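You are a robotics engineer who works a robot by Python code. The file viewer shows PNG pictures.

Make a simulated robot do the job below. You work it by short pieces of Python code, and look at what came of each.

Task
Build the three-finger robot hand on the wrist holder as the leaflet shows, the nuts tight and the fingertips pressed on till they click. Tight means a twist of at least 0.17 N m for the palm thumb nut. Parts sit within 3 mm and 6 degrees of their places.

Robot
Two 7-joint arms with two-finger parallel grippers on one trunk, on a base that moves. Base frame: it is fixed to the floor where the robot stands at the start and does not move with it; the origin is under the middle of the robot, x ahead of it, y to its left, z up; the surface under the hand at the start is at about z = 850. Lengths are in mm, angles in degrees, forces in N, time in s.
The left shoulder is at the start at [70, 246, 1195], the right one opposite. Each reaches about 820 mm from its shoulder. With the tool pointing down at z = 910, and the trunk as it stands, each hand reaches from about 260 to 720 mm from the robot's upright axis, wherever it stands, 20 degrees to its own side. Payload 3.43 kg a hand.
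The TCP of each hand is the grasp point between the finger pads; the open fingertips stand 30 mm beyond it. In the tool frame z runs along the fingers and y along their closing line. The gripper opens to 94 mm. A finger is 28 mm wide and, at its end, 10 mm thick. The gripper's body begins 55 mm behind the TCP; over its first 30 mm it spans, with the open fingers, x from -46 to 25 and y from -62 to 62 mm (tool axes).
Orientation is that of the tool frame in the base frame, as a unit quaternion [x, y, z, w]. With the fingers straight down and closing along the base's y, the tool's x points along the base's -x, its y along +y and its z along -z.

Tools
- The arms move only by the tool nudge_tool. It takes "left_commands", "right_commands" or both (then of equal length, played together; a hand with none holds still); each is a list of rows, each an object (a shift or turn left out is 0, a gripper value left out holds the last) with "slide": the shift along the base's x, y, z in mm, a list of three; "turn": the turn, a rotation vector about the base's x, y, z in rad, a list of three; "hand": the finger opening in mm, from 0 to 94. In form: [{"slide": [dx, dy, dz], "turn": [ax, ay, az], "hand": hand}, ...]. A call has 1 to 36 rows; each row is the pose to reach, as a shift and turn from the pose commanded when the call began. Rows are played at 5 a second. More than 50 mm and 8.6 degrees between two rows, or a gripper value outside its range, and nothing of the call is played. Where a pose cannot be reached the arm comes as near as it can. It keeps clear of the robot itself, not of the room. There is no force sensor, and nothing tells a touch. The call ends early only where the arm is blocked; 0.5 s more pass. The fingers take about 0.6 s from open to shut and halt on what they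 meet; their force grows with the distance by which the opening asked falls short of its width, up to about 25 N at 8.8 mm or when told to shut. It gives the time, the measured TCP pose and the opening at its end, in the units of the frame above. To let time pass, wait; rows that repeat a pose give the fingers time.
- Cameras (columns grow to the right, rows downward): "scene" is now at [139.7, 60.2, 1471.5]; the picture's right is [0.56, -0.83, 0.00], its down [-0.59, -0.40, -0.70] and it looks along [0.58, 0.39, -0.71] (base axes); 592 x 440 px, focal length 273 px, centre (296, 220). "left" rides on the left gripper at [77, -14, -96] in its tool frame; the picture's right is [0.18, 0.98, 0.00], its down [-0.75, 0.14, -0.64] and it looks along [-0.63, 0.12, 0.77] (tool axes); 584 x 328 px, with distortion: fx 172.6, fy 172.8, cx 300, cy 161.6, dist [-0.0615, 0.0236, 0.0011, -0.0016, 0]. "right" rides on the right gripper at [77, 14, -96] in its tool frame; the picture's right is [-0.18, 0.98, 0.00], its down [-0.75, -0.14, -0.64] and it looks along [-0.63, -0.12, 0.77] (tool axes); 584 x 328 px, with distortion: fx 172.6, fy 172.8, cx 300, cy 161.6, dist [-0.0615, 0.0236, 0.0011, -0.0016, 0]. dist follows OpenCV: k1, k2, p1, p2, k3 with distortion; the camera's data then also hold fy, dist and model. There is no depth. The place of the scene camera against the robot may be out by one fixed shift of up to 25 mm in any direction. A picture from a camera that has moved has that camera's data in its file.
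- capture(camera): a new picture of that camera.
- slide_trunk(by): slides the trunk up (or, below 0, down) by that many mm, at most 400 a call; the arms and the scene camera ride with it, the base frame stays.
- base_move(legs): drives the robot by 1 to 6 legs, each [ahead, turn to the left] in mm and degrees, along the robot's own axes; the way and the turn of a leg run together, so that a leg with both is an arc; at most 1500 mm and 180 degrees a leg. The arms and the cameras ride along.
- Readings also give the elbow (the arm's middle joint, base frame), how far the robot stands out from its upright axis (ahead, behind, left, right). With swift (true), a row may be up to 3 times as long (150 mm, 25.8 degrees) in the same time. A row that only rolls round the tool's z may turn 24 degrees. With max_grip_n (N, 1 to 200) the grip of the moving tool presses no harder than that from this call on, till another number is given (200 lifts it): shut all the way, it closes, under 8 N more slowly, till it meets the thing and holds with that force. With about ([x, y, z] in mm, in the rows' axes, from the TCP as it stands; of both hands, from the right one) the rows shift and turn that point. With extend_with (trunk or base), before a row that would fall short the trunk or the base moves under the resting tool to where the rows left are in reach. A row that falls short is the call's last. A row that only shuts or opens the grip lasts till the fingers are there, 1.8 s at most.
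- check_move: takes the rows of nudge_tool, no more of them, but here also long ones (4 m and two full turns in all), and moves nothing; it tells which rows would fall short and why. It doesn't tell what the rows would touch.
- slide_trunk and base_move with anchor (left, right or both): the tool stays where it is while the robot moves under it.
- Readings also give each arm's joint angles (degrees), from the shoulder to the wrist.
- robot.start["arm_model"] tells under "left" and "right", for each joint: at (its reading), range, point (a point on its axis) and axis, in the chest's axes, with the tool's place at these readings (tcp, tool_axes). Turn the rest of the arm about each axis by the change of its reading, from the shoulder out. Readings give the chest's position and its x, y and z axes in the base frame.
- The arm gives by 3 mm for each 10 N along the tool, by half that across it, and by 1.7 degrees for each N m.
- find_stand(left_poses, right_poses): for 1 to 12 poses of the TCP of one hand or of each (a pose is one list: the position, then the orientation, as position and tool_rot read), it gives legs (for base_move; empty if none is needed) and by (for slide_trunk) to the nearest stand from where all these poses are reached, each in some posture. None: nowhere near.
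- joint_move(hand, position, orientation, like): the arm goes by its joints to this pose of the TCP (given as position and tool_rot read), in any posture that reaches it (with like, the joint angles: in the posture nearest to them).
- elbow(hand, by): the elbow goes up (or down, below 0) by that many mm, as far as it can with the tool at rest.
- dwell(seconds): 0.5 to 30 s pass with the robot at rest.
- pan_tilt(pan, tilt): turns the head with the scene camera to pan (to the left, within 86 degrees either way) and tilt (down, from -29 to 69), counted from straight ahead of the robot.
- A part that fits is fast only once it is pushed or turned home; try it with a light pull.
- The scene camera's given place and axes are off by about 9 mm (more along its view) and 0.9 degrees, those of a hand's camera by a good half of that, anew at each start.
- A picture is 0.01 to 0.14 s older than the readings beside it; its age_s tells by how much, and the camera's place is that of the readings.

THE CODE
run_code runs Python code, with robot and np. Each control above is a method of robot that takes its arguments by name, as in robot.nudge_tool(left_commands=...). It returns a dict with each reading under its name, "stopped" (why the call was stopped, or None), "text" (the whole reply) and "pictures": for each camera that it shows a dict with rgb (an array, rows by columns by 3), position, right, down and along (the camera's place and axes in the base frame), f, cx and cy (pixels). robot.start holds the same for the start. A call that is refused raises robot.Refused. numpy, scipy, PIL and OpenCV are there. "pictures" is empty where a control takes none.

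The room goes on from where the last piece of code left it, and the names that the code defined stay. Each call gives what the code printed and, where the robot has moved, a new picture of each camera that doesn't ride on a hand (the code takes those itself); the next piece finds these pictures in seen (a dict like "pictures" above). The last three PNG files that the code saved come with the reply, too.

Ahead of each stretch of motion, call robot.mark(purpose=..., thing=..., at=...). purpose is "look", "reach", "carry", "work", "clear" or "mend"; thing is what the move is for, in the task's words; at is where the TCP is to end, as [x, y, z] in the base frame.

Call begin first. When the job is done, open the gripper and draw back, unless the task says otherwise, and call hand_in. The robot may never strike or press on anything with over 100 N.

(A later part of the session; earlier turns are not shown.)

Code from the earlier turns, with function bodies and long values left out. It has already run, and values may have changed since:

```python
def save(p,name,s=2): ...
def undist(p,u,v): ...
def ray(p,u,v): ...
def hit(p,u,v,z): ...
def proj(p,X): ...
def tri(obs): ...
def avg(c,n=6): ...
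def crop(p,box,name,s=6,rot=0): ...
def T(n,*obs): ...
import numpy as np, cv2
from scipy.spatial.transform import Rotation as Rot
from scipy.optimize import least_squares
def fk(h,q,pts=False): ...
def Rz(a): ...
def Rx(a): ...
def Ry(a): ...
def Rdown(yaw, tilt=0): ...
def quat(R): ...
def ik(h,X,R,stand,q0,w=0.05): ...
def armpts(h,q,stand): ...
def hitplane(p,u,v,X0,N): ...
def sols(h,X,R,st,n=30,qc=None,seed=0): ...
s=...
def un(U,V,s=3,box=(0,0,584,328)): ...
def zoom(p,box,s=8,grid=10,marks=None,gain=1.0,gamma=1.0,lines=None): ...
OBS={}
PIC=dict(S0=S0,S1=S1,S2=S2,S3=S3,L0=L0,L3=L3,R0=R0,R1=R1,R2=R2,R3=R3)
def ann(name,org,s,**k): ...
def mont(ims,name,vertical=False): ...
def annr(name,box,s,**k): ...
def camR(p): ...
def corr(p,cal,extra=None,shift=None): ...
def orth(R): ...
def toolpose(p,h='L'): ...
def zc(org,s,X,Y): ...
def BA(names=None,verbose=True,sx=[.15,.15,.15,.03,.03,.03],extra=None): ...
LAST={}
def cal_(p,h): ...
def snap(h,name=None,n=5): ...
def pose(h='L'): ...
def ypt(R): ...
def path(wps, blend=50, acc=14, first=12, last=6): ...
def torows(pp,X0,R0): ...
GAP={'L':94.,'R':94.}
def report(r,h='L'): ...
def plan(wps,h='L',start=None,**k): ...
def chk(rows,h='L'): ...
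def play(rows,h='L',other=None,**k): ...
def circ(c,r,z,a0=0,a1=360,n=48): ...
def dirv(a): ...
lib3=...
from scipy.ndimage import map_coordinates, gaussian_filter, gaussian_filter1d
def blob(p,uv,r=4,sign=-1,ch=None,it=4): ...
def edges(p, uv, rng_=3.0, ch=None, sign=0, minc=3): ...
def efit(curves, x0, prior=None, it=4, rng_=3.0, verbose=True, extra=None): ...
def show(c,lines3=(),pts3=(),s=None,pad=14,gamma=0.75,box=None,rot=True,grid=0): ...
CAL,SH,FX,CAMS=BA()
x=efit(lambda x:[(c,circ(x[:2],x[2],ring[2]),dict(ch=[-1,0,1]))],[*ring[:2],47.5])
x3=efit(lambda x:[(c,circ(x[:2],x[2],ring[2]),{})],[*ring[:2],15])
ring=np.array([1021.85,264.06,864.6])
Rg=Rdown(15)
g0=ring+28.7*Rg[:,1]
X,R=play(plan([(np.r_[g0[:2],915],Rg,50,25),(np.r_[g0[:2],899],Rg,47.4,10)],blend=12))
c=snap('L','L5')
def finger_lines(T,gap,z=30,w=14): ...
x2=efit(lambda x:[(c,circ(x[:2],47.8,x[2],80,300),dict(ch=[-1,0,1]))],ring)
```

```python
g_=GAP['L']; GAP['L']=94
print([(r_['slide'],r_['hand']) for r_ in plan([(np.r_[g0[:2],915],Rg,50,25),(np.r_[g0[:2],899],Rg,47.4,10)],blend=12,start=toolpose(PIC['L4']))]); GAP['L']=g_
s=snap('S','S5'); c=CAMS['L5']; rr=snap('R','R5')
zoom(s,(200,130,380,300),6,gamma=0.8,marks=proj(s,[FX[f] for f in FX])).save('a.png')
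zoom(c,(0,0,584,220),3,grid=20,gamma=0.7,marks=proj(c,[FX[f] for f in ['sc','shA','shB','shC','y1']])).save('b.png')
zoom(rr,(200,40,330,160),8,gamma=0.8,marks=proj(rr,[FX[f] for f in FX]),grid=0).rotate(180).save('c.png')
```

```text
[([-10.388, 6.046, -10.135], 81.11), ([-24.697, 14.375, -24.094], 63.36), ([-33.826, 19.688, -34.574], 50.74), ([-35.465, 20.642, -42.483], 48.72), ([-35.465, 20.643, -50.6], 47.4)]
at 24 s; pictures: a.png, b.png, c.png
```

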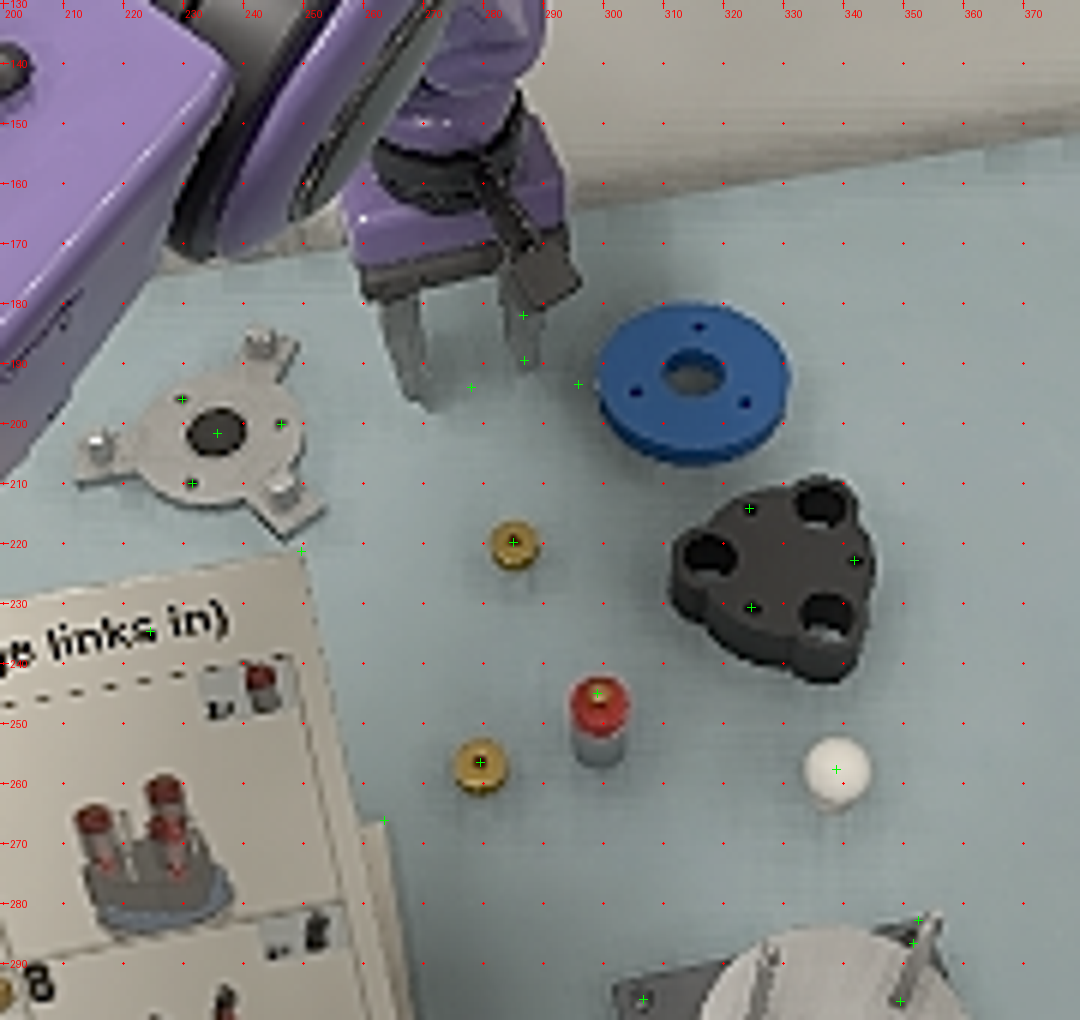

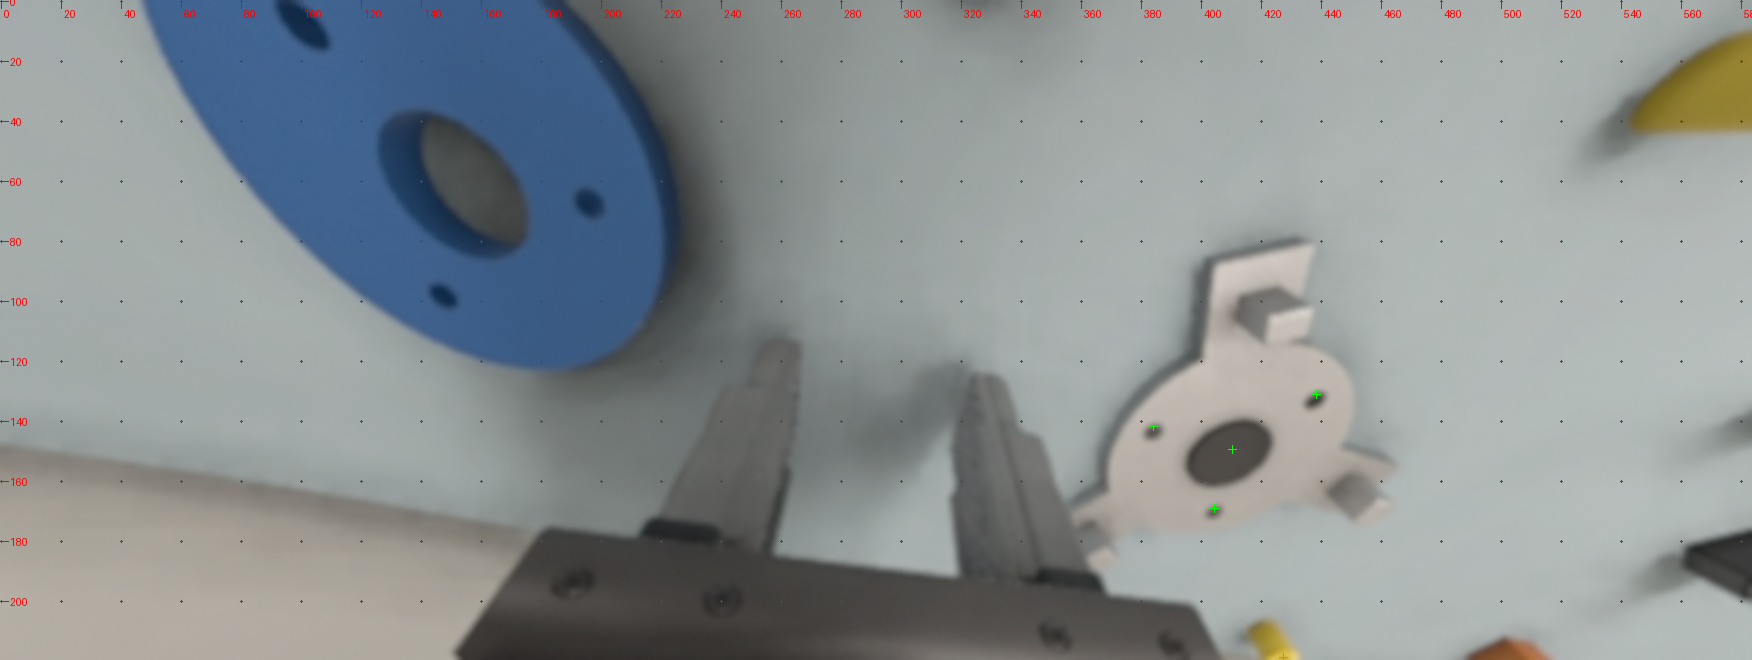

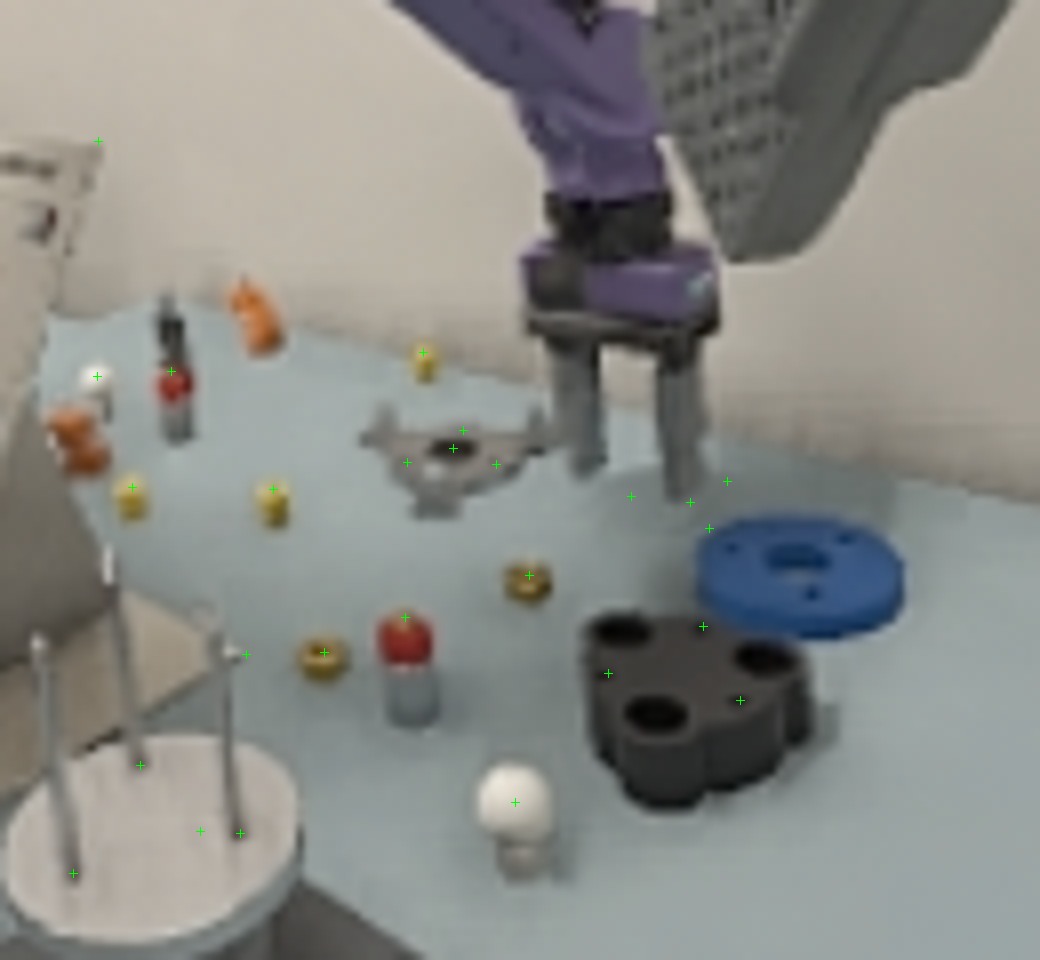

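```python
s=CAMS['S5']; rr=CAMS['R5']; c=CAMS['L5']
so=[blob(s,zc((200,130),6,*a),2.2) for a in [(699,327),(636,392),(745,402)]]
lo_=[blob(c,zc((0,0),3,443,295),6),blob(c,zc((0,0),3,589,203),6),zc((0,0),3,303,22)]
ro=[blob(rr,(330-X_/8-.5,160-Y_/8-.5),2) for X_,Y_ in [(847,538),(731,548),(812,593)]]
for a,b,d in zip(so,lo_,ro): print(tri([(s,*a),(c,*b),(rr,*d)]))
```

```text
(array([1035.29337591,  176.4645545 ,  870.38425309]), [array([-0.6, -0.1]), array([-1.1, -1.8]), array([-0.3,  0. ])])
(array([994.46812865, 210.96526422, 869.67542143]), [array([-0.5, -0. ]), array([ 2. , -3.9]), array([-0.8,  0.4])])
(array([985.56236563, 158.88394021, 868.80286701]), [array([-0.8, -0.1]), array([-1.2, -6. ]), array([-0.8,  0.2])])
at 24 s; pictures: none, as the robot has not moved
```

```python
c2=snap('L',None,3); print(np.abs(c2['rgb'].astype(int)-CAMS['L5']['rgb']).max(), c2['position']-CAMS['L5']['position'])
def circ3(cn,r,tx,ty,dz=0,a0=0,a1=360,n=60):
    Pn=circ([0,0],r,dz,a0,a1,n); return Pn@(Rx(tx)@Ry(ty)).T+np.array(cn)
r0=[1005,182,868]
Xs=[hit(c,*b,868) for b in lo_]; print(Xs); r0=np.mean(Xs,0)
x=efit(lambda x:[(c,circ3(x[:3],47.8,x[3],x[4],0,-120,60),dict(ch=[-1,0,1])),(c,circ3(x[:3],15.7,x[3],x[4]),{})],[*r0,0,0],rng_=4)
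show(c,[circ3(x[:3],47.8,x[3],x[4]),circ3(x[:3],15.7,x[3],x[4]),circ3(x[:3],15.7,x[3],x[4],-14),circ3(x[:3],47.8,x[3],x[4],-14)],s=5).save('a.png')
mont([show(k,[circ3(x[:3],47.8,x[3],x[4]),circ3(x[:3],15.7,x[3],x[4])],s=12) for k in (s,rr)],'b.png')
```

```text
8 [0. 0. 0.]
[array([1038.26298278,  175.55434071,  868.        ]), array([998.38790028, 209.24317919, 868.        ]), array([988.57399272, 157.95141076, 868.        ])]
fit [1.01003e+03 1.79140e+02 8.65060e+02 4.50000e-01 5.20000e-01] med|r| px 0.07 n 113
at 24 s; pictures: a.png, b.png
```

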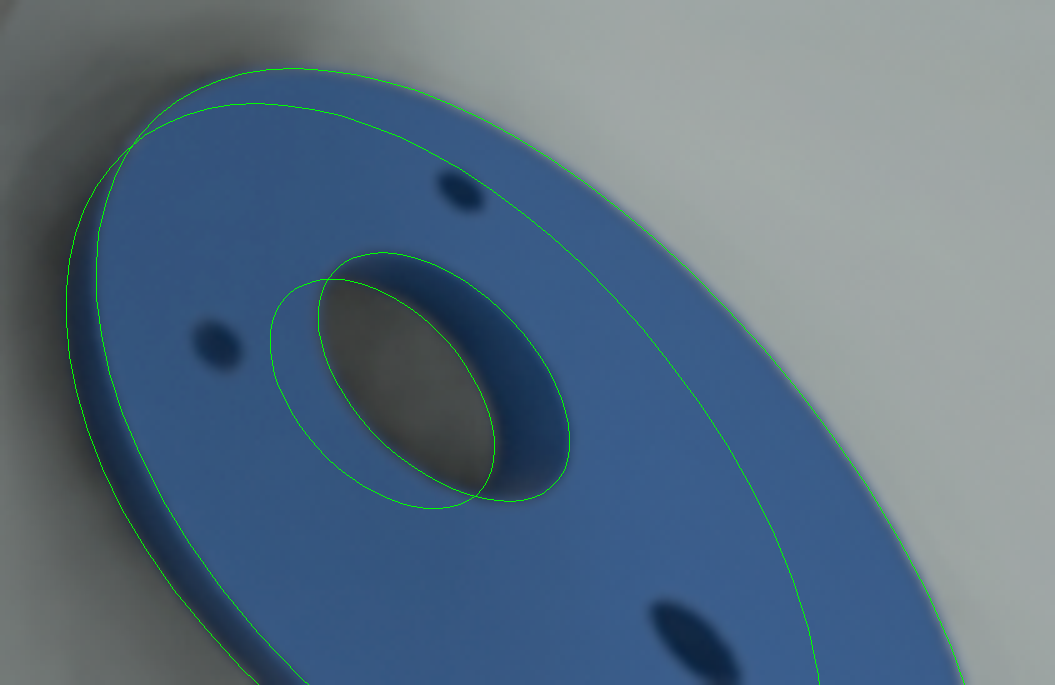

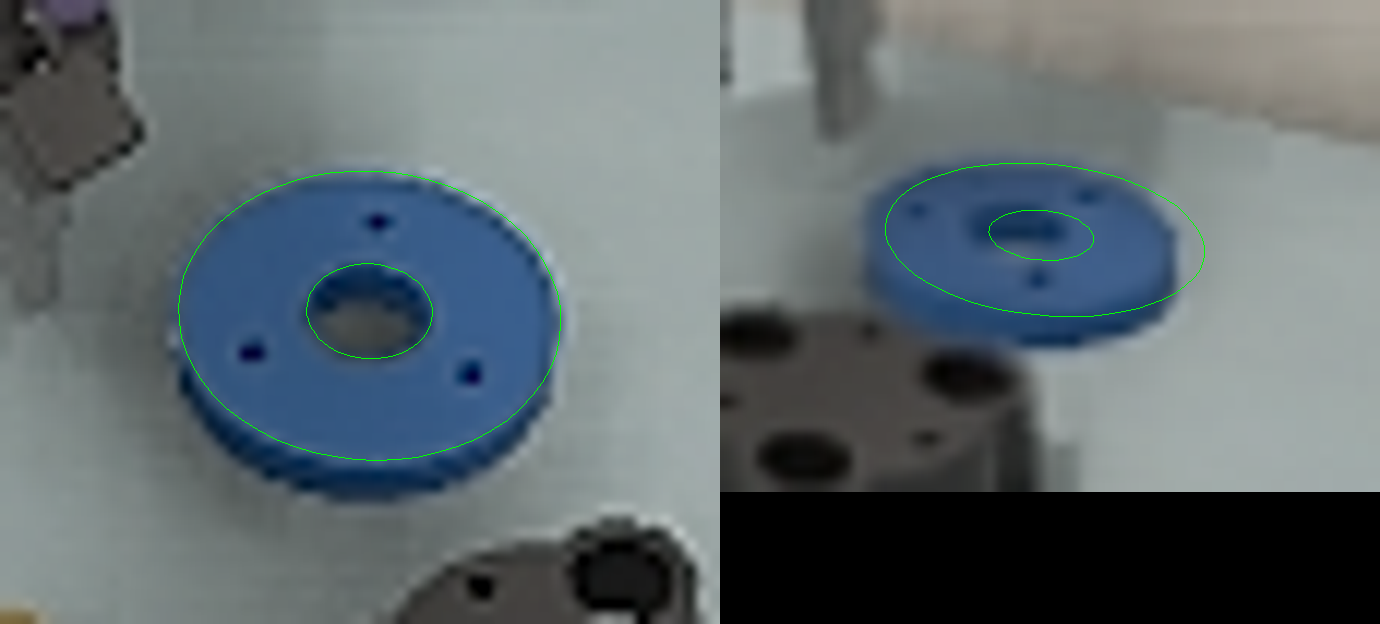

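```python
s2=snap('S',None,3); r2=snap('R',None,3); c2=snap('L',None,3)
print(np.abs(s2['rgb'].astype(int)-s['rgb']).max(),np.abs(r2['rgb'].astype(int)-rr['rgb']).max(),np.abs(c2['rgb'].astype(int)-c['rgb']).max(),s2['age_s'],r2['age_s'],c2['age_s'])
for k,ob in [(s,so),(c,lo_),(rr,ro)]: print([hit(k,*b,864.8).round(1).tolist() for b in ob],np.mean([hit(k,*b,864.8) for b in ob],0).round(1))
for k in (s,rr):
    print([(f,(np.array(blob(k,proj(k,FX[f])[0],2.2))-proj(k,FX[f])[0]).round(2).tolist()) for f in ['phA','phB','phC','nut2','nut3','sc']])
print([(f,(np.array(blob(c,proj(c,FX[f])[0],5))-proj(c,FX[f])[0]).round(2).tolist()) for f in ['shA','shB','shC']])
print(LAST['r']['text']); print(PIC['S5']['position'],PIC['S3']['position'],PIC['R5']['position'],PIC['R3']['position'])
```

```text
3 10 3 0.103 0.124 0.098
[[1039.8, 174.1, 864.8], [998.3, 209.3, 864.8], [988.5, 156.0, 864.8]] [1008.8  179.8  864.8]
[[1040.5, 173.5, 864.8], [999.7, 208.0, 864.8], [989.7, 155.5, 864.8]] [1010.   179.   864.8]
[[1043.0, 183.5, 864.8], [997.1, 217.3, 864.8], [988.0, 164.5, 864.8]] [1009.4  188.4  864.8]
<string>:12: RuntimeWarning: invalid value encountered in scalar divide
Traceback (most recent call last):
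  File "code27", line 6, in <module>
    print([(f,(np.array(blob(k,proj(k,FX[f])[0],2.2))-proj(k,FX[f])[0]).round(2).tolist()) for f in ['phA','phB','phC','nut2','nut3','sc']])
                        ~~~~^^^^^^^^^^^^^^^^^^^^^^^^
ValueError: cannot convert float NaN to integer
at 24 s; pictures: none, as the robot has not moved
```

```python
def resid(k,fs,r=2.2,sign=-1):
    out={}
    for f in fs:
        try:
            p0=proj(k,FX[f])[0]; out[f]=(np.array(blob(k,p0,r,sign))-p0).round(2).tolist()
        except Exception as e: pass
    return out
print('S5',resid(s,['phA','phB','phC','nut2','nut3','shA','shB','shC']))
print('R5',resid(rr,['phA','phB','phC','sc','hs1','hs2','hs3']),resid(rr,['tip2'],6,1))
print('R3',resid(CAMS['R3'],['phA','phB','phC','sc','hs1','hs2','hs3']),resid(CAMS['R3'],['tip2'],6,1))
print('L5',resid(c,['shA','shB','shC'],5))
print(LAST['r']['text']); print(PIC['S5']['position'],PIC['S3']['position'],PIC['R5']['position'],PIC['R3']['position'])
print(Rot.from_matrix(camR(PIC['R5'])@camR(PIC['R3']).T).as_rotvec(degrees=True))
a=zoom(rr,(215,55,300,110),12,gamma=0.6,marks=proj(rr,[FX[f] for f in FX]+[[1040.5,173.5,864.8],[999.7,208,864.8],[989.7,155.5,864.8]]),grid=0).rotate(180)
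b=zoom(CAMS['R3'],(215,55,300,110),12,gamma=0.6,marks=proj(CAMS['R3'],[FX[f] for f in FX]),grid=0).rotate(180)
mont([a,b],'a.png',True)
```

```text
S5 {'phA': [0.08, 0.02], 'phB': [0.32, 0.09], 'phC': [0.23, 0.07], 'nut2': [0.04, -0.17], 'nut3': [0.1, -0.24], 'shA': [-0.31, -0.05], 'shB': [-0.1, -0.08], 'shC': [-0.02, 0.09]}
R5 {'phA': [0.54, -0.22], 'phB': [0.42, 0.07], 'phC': [1.37, -0.24], 'sc': [-0.27, -0.14], 'hs1': [-0.16, 0.97], 'hs2': [-0.51, 0.11], 'hs3': [-0.09, 1.27]} {'tip2': [0.79, 1.15]}
R3 {'phA': [0.1, 0.21], 'phB': [0.38, 0.3], 'phC': [1.11, -0.1], 'sc': [-0.33, 0.08], 'hs1': [-0.34, 1.43], 'hs2': [-0.59, 0.03], 'hs3': [-0.4, 1.34]} {'tip2': [0.86, 1.41]}
L5 {'shA': [-0.21, 1.38], 'shB': [0.04, 1.82], 'shC': [-0.28, 1.95]}
time_s: 23.5
left_position: [1014.3, 295.0, 899.0]
left_tool_rot: [-0.131, 0.991, 0.003, 0.003]
left_finger_gap: 46.8
left_joint angles: [103.4, -9.3, -24.1, 62.5, 49.8, -55.8, 33.0]
left_elbow: [749.3, 322.2, 1293.2]
right_position: [545.0, -125.0, 1211.4]
right_tool_rot: [-0.496, 0.779, 0.206, 0.324]
right_finger_gap: 94.2
right_joint angles: [101.5, 97.6, 95.4, 124.0, 107.6, 98.7, 89.6]
right_elbow: [163.2, -228.6, 1257.1]
left joints allow a turn about the tool's z of: [250.0, -140.0]
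trunk travel left (down, up): [-836.0, 4.0]
robot x, y, heading: [333.9, 283.6, -25.2]
stands out: [662.0, 272.0, 350.0, 601.0]
chest position: [337.7, 282.4, 1256.0]
chest axes: [[0.9051, -0.4253, -0.0003], [0.4253, 0.9051, 0.0001], [0.0002, -0.0002, 1.0]]
head pan, tilt: [22.0, 54.9]
[ 476.8  255.9 1514.6] [ 476.7  256.  1515.8] [ 479.3 -228.6 1224.6] [ 479.2 -228.5 1224.6]
[-0.00037036  0.00037042 -0.00392502]
at 24 s; pictures: a.png
```

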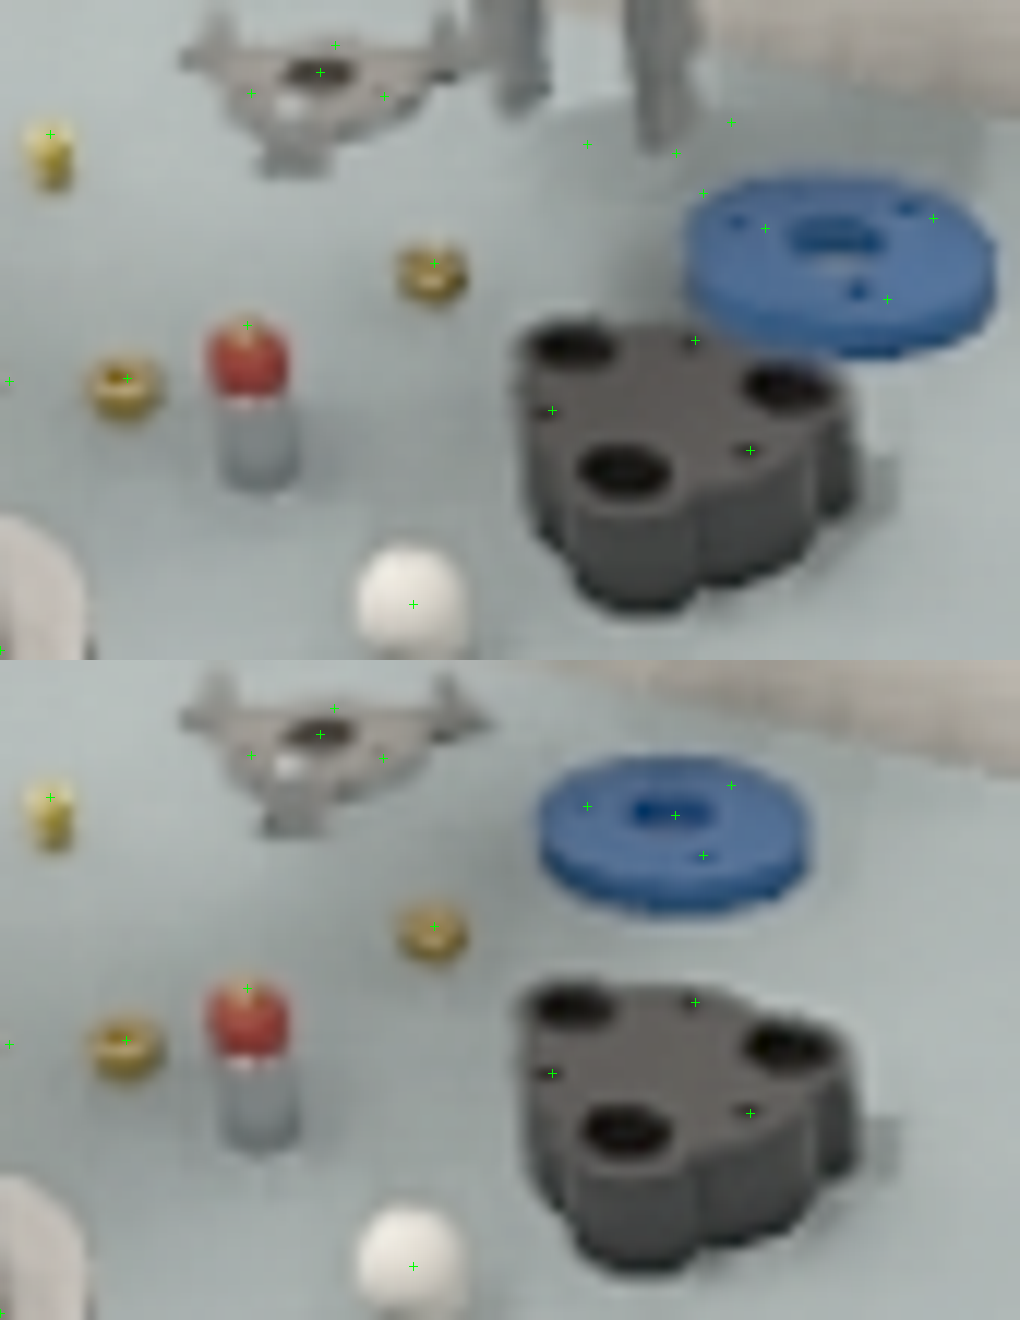

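```python
robot.mark(purpose='mend',thing='blue ring',at=[1015,293,899])
r=robot.dwell(seconds=0.5); report(r)
s=snap('S','S5'); c=snap('L','L5'); rr=snap('R','R5')
print('L5',resid(c,['shA','shB','shC'],5))
mont([zoom(c,(0,0,400,200),3,grid=20,gamma=0.7),zoom(s,(270,160,370,250),6,gamma=0.8)],'a.png')
```

```text
t 24.1 stopped None | TCP [1015.54  293.27  899.34] (15.01, [0.18, 0.37]) gap 46.8 | q [103.4, -9.3, -24.1, 62.5, 49.8, -55.7, 32.9] elbow [751.7, 323.3, 1294.3] chest [337.5, 282.4, 1256.0]
L5 {'shA': [-0.27, 1.32], 'shB': [0.04, 1.75], 'shC': [-0.21, 1.85]}
at 24 s; pictures: scene, a.png
```

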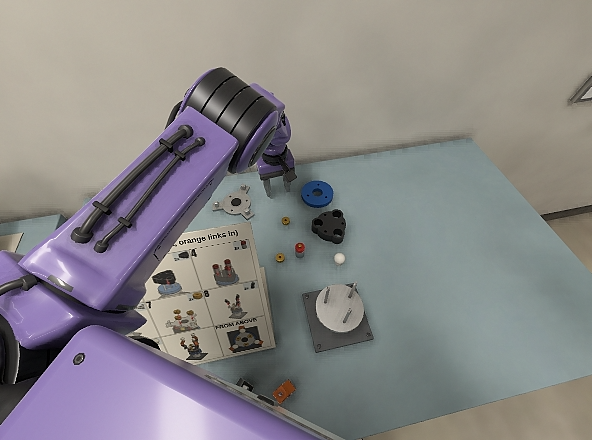

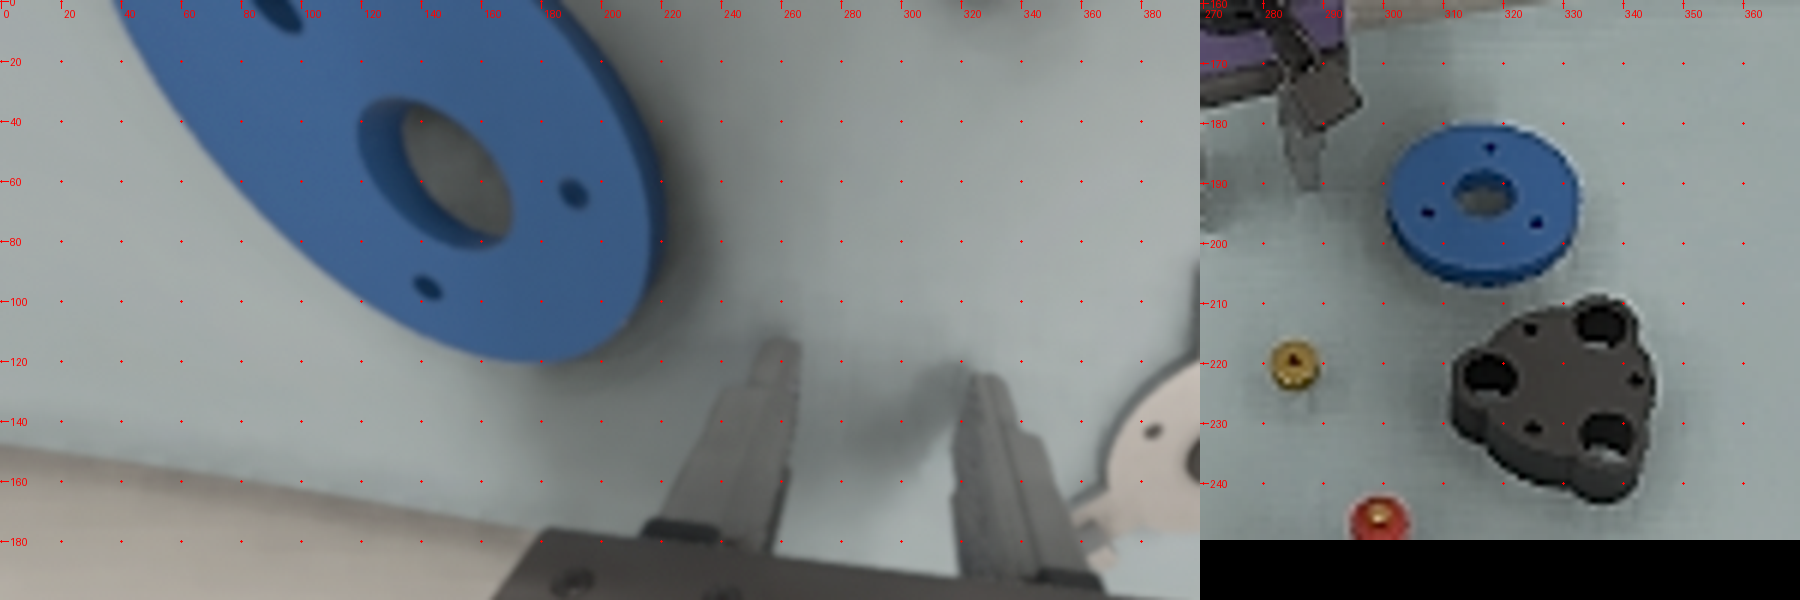

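```python
OBS['S5']={f:blob(s,proj(s,FX[f])[0],2.2) for f in ['phA','phB','phC','nut2','nut3','shA','shB','shC']}
OBS['S5'].update({f:blob(s,zc((270,160),6,X_-1200,Y_),2.2) for f,(X_,Y_) in dict(qA=(1490,148),qB=(1427,212),qC=(1536,222)).items()})
OBS['L5']={f:blob(c,proj(c,FX[f])[0],5) for f in ['shA','shB','shC']}
OBS['L5'].update(qA=blob(c,zc((0,0),3,428,287),7),qB=blob(c,zc((0,0),3,573,193),7))
OBS['R5']={f:blob(rr,proj(rr,X_)[0],2) for f,X_ in dict(qA=[1040,169,864.8],qB=[999,204,864.8],qC=[989,151,864.8],sc=FX['sc'],phB=FX['phB']).items()}
CAL,SH,FX,CAMS=BA(sx=[.4,.4,.4,.1,.1,.1])
print({k:FX[k].round(1).tolist() for k in ['qA','qB','qC','rhA','rhB','rhC','shA','shB','shC','sA','sB','sC']})
c=cal_(PIC['L5'],'L'); c['T']=toolpose(PIC['L5'])
r0=np.mean([FX[k] for k in ['qA','qB','qC']],0)
x=efit(lambda x:[(c,circ3(x[:3],47.8,x[3],x[4],0,-120,60),dict(ch=[-1,0,1])),(c,circ3(x[:3],15.7,x[3],x[4]),{})],[*r0,0,0],rng_=4)
```

```text
S [ 1.86  7.2   9.95 -0.37 -0.8   0.01] [1.43 1.95 2.46 0.08 0.08 0.07]
L [ 5.06  6.07 -7.51 -0.41  0.33  0.24] [0.35 0.75 0.81 0.1  0.09 0.08]
R [ 0.38  5.22  0.51 -0.58  0.64 -0.36] [0.4  0.74 0.8  0.08 0.07 0.08]
shift [-1.5  1.2 -9.5] g [ 13.04  26.32  23.02  39.84  21.85 -66.13]
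tool res [[-0.4, -0.0], [-0.4, 0.5], [-0.0, 0.0], [-0.0, -0.1], [-0.0, -0.2], [-0.1, -0.3], [-0.2, 0.0], [-0.0, 0.2], [0.1, -0.2], [0.2, -0.5], [-1.1, -0.1], [-1.1, -0.2], [0.2, 0.1], [0.2, 0.1], [0.0, -0.0], [0.1, -0.1], [0.2, -0.5], [-0.3, -0.2], [-0.4, -0.3], [-0.3, -0.4], [0.1, -0.1], [-0.1, -0.6]]
S3 rms 0.18 [-0.04  0.11  0.22 -0.03  0.01 -0.03] [('m2', [-0.4, 0.7])]
L3 rms 0.13 [-0.25 -0.29 -0.06 -0.02 -0.02 -0.01] []
R3 rms 0.26 [ 0.11 -0.05 -0.33  0.15 -0.02 -0.07] [('hs3', [0.2, -1.0])]
S2 rms 0.19 [ 0.06 -0.01 -0.23  0.04  0.    0.03] []
L0 rms 0.25 [ 0.45  0.46 -0.15 -0.   -0.    0.03] []
R0 rms 0.26 [ 0.32 -0.01 -0.23 -0.02 -0.03 -0.04] []
S0 rms 0.15 [ 0.1  -0.04 -0.   -0.04  0.02 -0.02] []
S1 rms 0.19 [-0.05 -0.02  0.08  0.03 -0.03  0.04] []
R1 rms 0.21 [-0.17 -0.05 -0.03 -0.1   0.05  0.21] []
R2 rms 0.36 [ 0.25 -0.18  0.34  0.09 -0.13 -0.03] []
L4 rms 0.08 [ 0.12  0.09  0.34  0.11 -0.03 -0.09] []
S5 rms 0.10 [ 0.02  0.03 -0.07  0.01  0.01 -0.01] []
L5 rms 0.08 [-0.45 -0.2  -0.06 -0.08  0.05  0.07] []
R5 rms 0.37 [ 0.03 -0.04 -0.01  0.02  0.02 -0.  ] [('qA', [0.5, -0.8])]
{'qA': [1039.7, 168.9, 864.8], 'qB': [998.0, 204.2, 865.9], 'qC': [987.3, 150.9, 866.7], 'rhA': [1052.3, 263.6, 866.4], 'rhB': [1006.7, 291.1, 865.9], 'rhC': [1005.3, 238.0, 866.1], 'shA': [1012.2, 436.4, 860.0], 'shB': [993.6, 386.1, 859.8], 'shC': [959.2, 427.1, 860.2], 'sA': [615.9, 159.2, 924.6], 'sB': [666.0, 139.7, 924.6], 'sC': [657.9, 192.7, 924.5]}
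fit [1.00902e+03 1.75380e+02 8.65800e+02 3.80000e-01 4.70000e-01] med|r| px 0.08 n 112
at 24 s; pictures: none, as the robot has not moved
```

```python
ring=np.array([1009.0,175.4,865.6]); g0=ring+28.7*Rg[:,1]
robot.mark(purpose='reach',thing='blue ring',at=[round(g0[0]),round(g0[1]),882])
X0,_=pose()
X,R=play(plan([(X0+[-2,-15,20],Rg,47.4,25),(np.r_[g0[:2]+[1,8],918],Rg,47.4,30),(np.r_[g0[:2],899],Rg,47.4,10)],blend=12,last=3))
c=snap('L','L6')
x2=efit(lambda x:[(c,circ(x[:2],47.8,x[2],130,290),dict(ch=[-1,0,1])),(c,circ(x[:2],47.8,x[2],0,60,12),dict(ch=[-1,0,1])),(c,circ(x[:2],15.7,x[2],20,230,24),{})],ring)
print(R.T@(x2-X))
show(c,[circ(x2,47.8,x2[2]),circ(x2,15.8,x2[2])]+finger_lines(c['T'],46.8,z=27,w=13.5),gamma=0.6,s=8).save('a.png')
```

```text
t 25.9 stopped None | TCP [999.86 202.3  898.59] (15.1, [0.04, -0.1]) gap 46.8 | q [99.0, -15.5, -22.6, 51.6, 48.4, -61.3, 47.6] elbow [734.4, 295.3, 1271.6] chest [337.5, 282.3, 1256.0]
fit [1008.23  175.53  865.07] med|r| px 0.24 n 78
[ -1.09664707 -27.95844658  33.57290486]
at 26 s; pictures: scene, a.png
```

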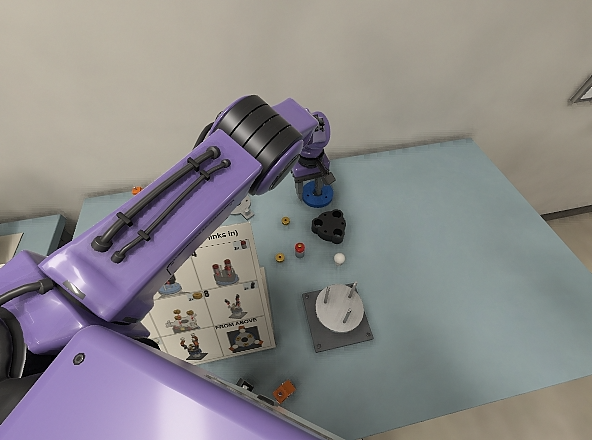

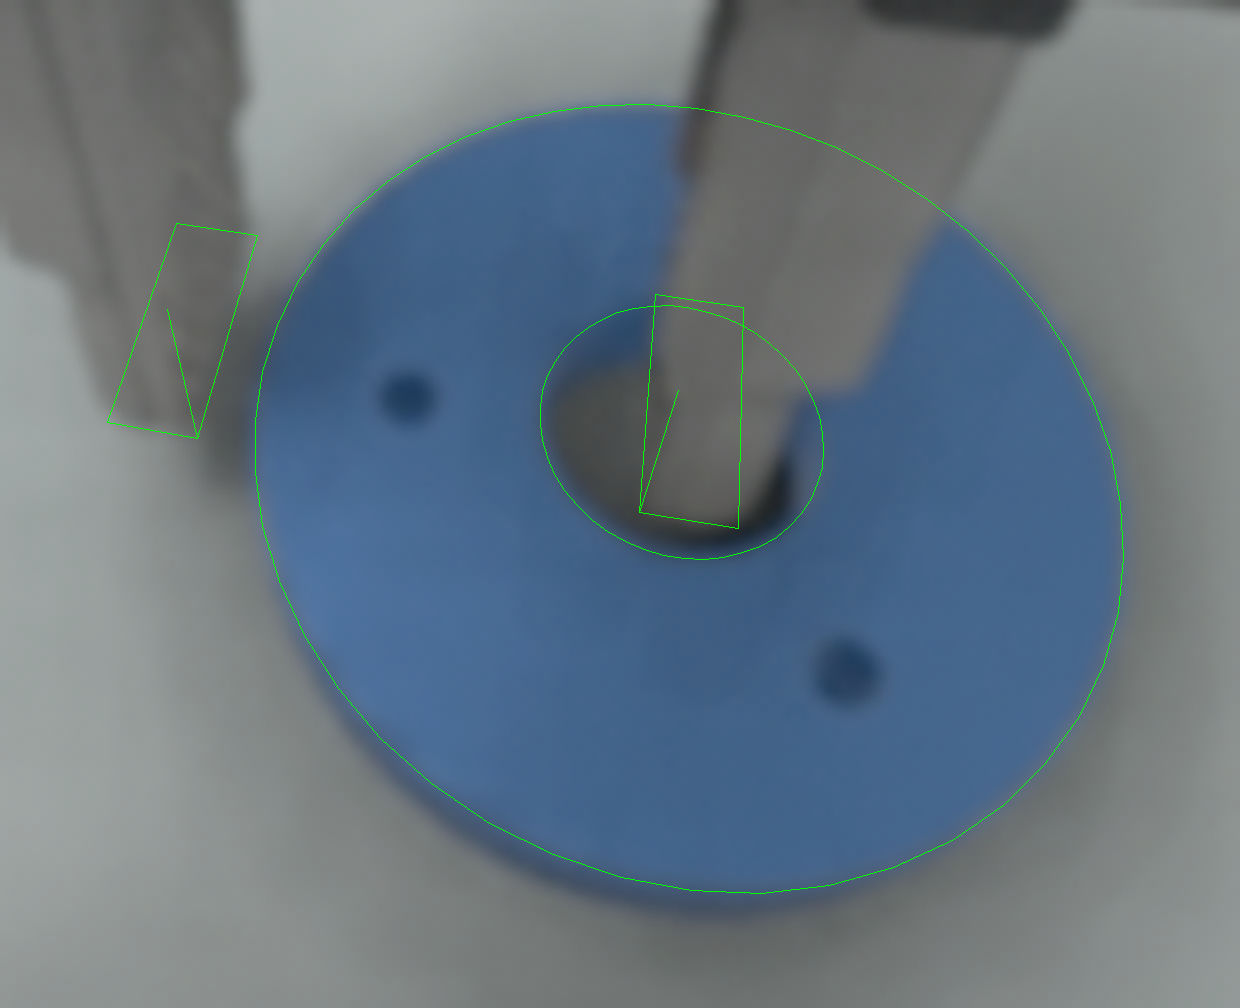

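```python
def rel(steps,h='L',**k):
    # steps: list of (shift xyz, hand[, turn rotvec deg]) from the pose commanded now
    rows=[]
    for st_ in steps:
        d=dict(slide=np.round(np.array(st_[0],float),3).tolist(),hand=float(st_[1]))
        if len(st_)>2: d['turn']=np.radians(st_[2]).round(6).tolist()
        rows.append(d)
    return play(rows,h,**k)
d=R@np.array([-1.1,0.3,0])
X,R=rel([(d+[0,0,-2],47.4),(d+[0,0,-7],47.4),(d+[0,0,-13],47.4),(d+[0,0,-16.3],47.4)])
c=snap('L')
x2=efit(lambda x:[(c,circ(x[:2],47.8,x[2],130,290),dict(ch=[-1,0,1])),(c,circ(x[:2],15.7,x[2],60,200,24),{})],x2)
print(R.T@(x2-X))
show(c,[circ(x2,47.8,x2[2]),circ(x2,15.8,x2[2])]+finger_lines(c['T'],46.8,z=27,w=13.5),gamma=0.6,s=7).save('a.png')
```

```text
t 27.3 stopped None | TCP [1001.94  203.07  882.25] (15.08, [0.15, -0.22]) gap 46.8 | q [95.9, -14.5, -22.9, 48.4, 47.8, -60.9, 48.0] elbow [735.4, 301.0, 1258.6] chest [337.4, 282.4, 1256.0]
fit [1008.8   175.28  865.02] med|r| px 0.21 n 72
[  0.63167783 -28.54118795  17.35470319]
at 27 s; pictures: scene, a.png
```

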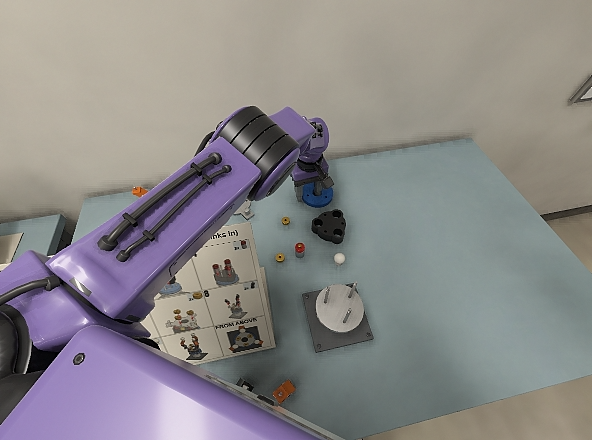

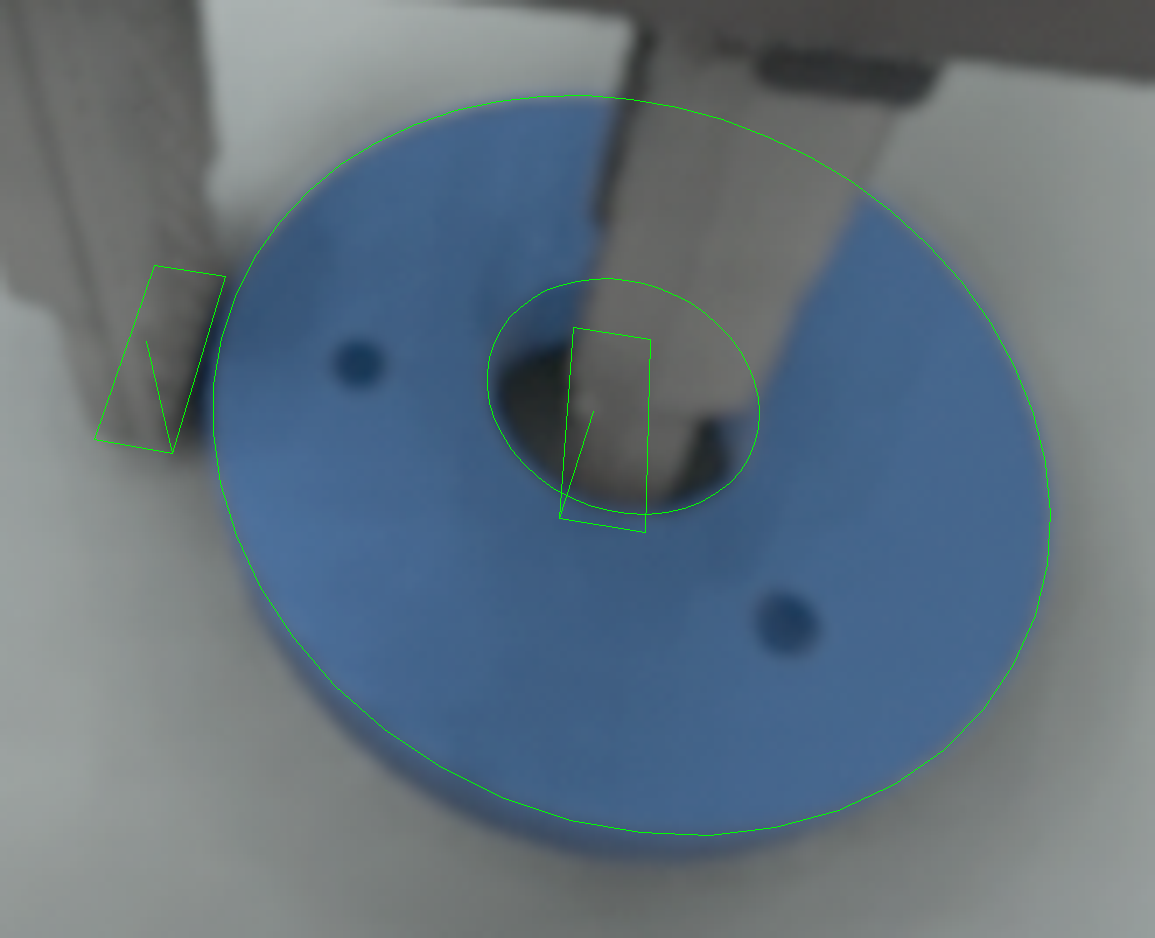

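```python
HC=np.mean([FX[k] for k in ('sA','sB','sC')],0); print(HC)
def ang3(Ps):
    Ps=np.array(Ps)[:,:2]; c_=Ps.mean(0); a=np.arctan2(*(Ps-c_).T[::-1]); return np.degrees(np.angle(np.exp(3j*a).sum()))/3, np.linalg.norm(Ps-c_,axis=1).mean()
phs,_=ang3([FX[k] for k in ('sA','sB','sC')]); phr,_=ang3([FX[k] for k in ('qA','qB','qC')]); print(phs,phr)
yaw=15+phs-phr; Rp=Rdown(yaw); tg=np.r_[(HC+28.6*Rp[:,1])[:2],1048]
X0,R0_=pose(); GAP['L']=0
rowsL=[dict(slide=[0,0,0],hand=0)]+plan([(X0+[0,0,60],R0_,0,25),(np.r_[tg[:2]+[150,5],1075],Rdown(-10),0,40),(np.r_[tg[:2]+[10,0],1075],Rp,0,35),(tg,Rp,0,12)],first=5,last=3)
obs=np.r_[(HC-188*dirv(70))[:2],1053]
rowsR=plan([(obs,Rdown(70,72),94,16)],'R',first=6,last=4)
print(robot.check_move(left_commands=rowsL)['text'],robot.check_move(right_commands=rowsR)['text'],len(rowsL),len(rowsR))
robot.mark(purpose='carry',thing='blue ring',at=tg.round().tolist())
X,R=play(rowsL,other=rowsR)
c=snap('L','L7'); rr=snap('R','R7'); s=snap('S','S7')
crop(c,(100,0,500,220),'a.png',4,180); crop(rr,(180,0,420,220),'b.png',6,180)
```

```text
[646.58508832 163.85556357 924.58211748]
-51.30510686426933 -10.895461972848574
every row is in reach every row is in reach 18 13
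t 31.2 stopped None | TCP [ 658.68  190.41 1047.67] (-25.47, [-0.08, 0.07]) gap 39.4 | q [160.1, -9.3, 35.6, 129.2, -0.1, -34.4, 52.6] elbow [585.7, 369.0, 1513.7] chest [337.8, 282.9, 1254.8]
at 31 s; pictures: scene, a.png, b.png
```

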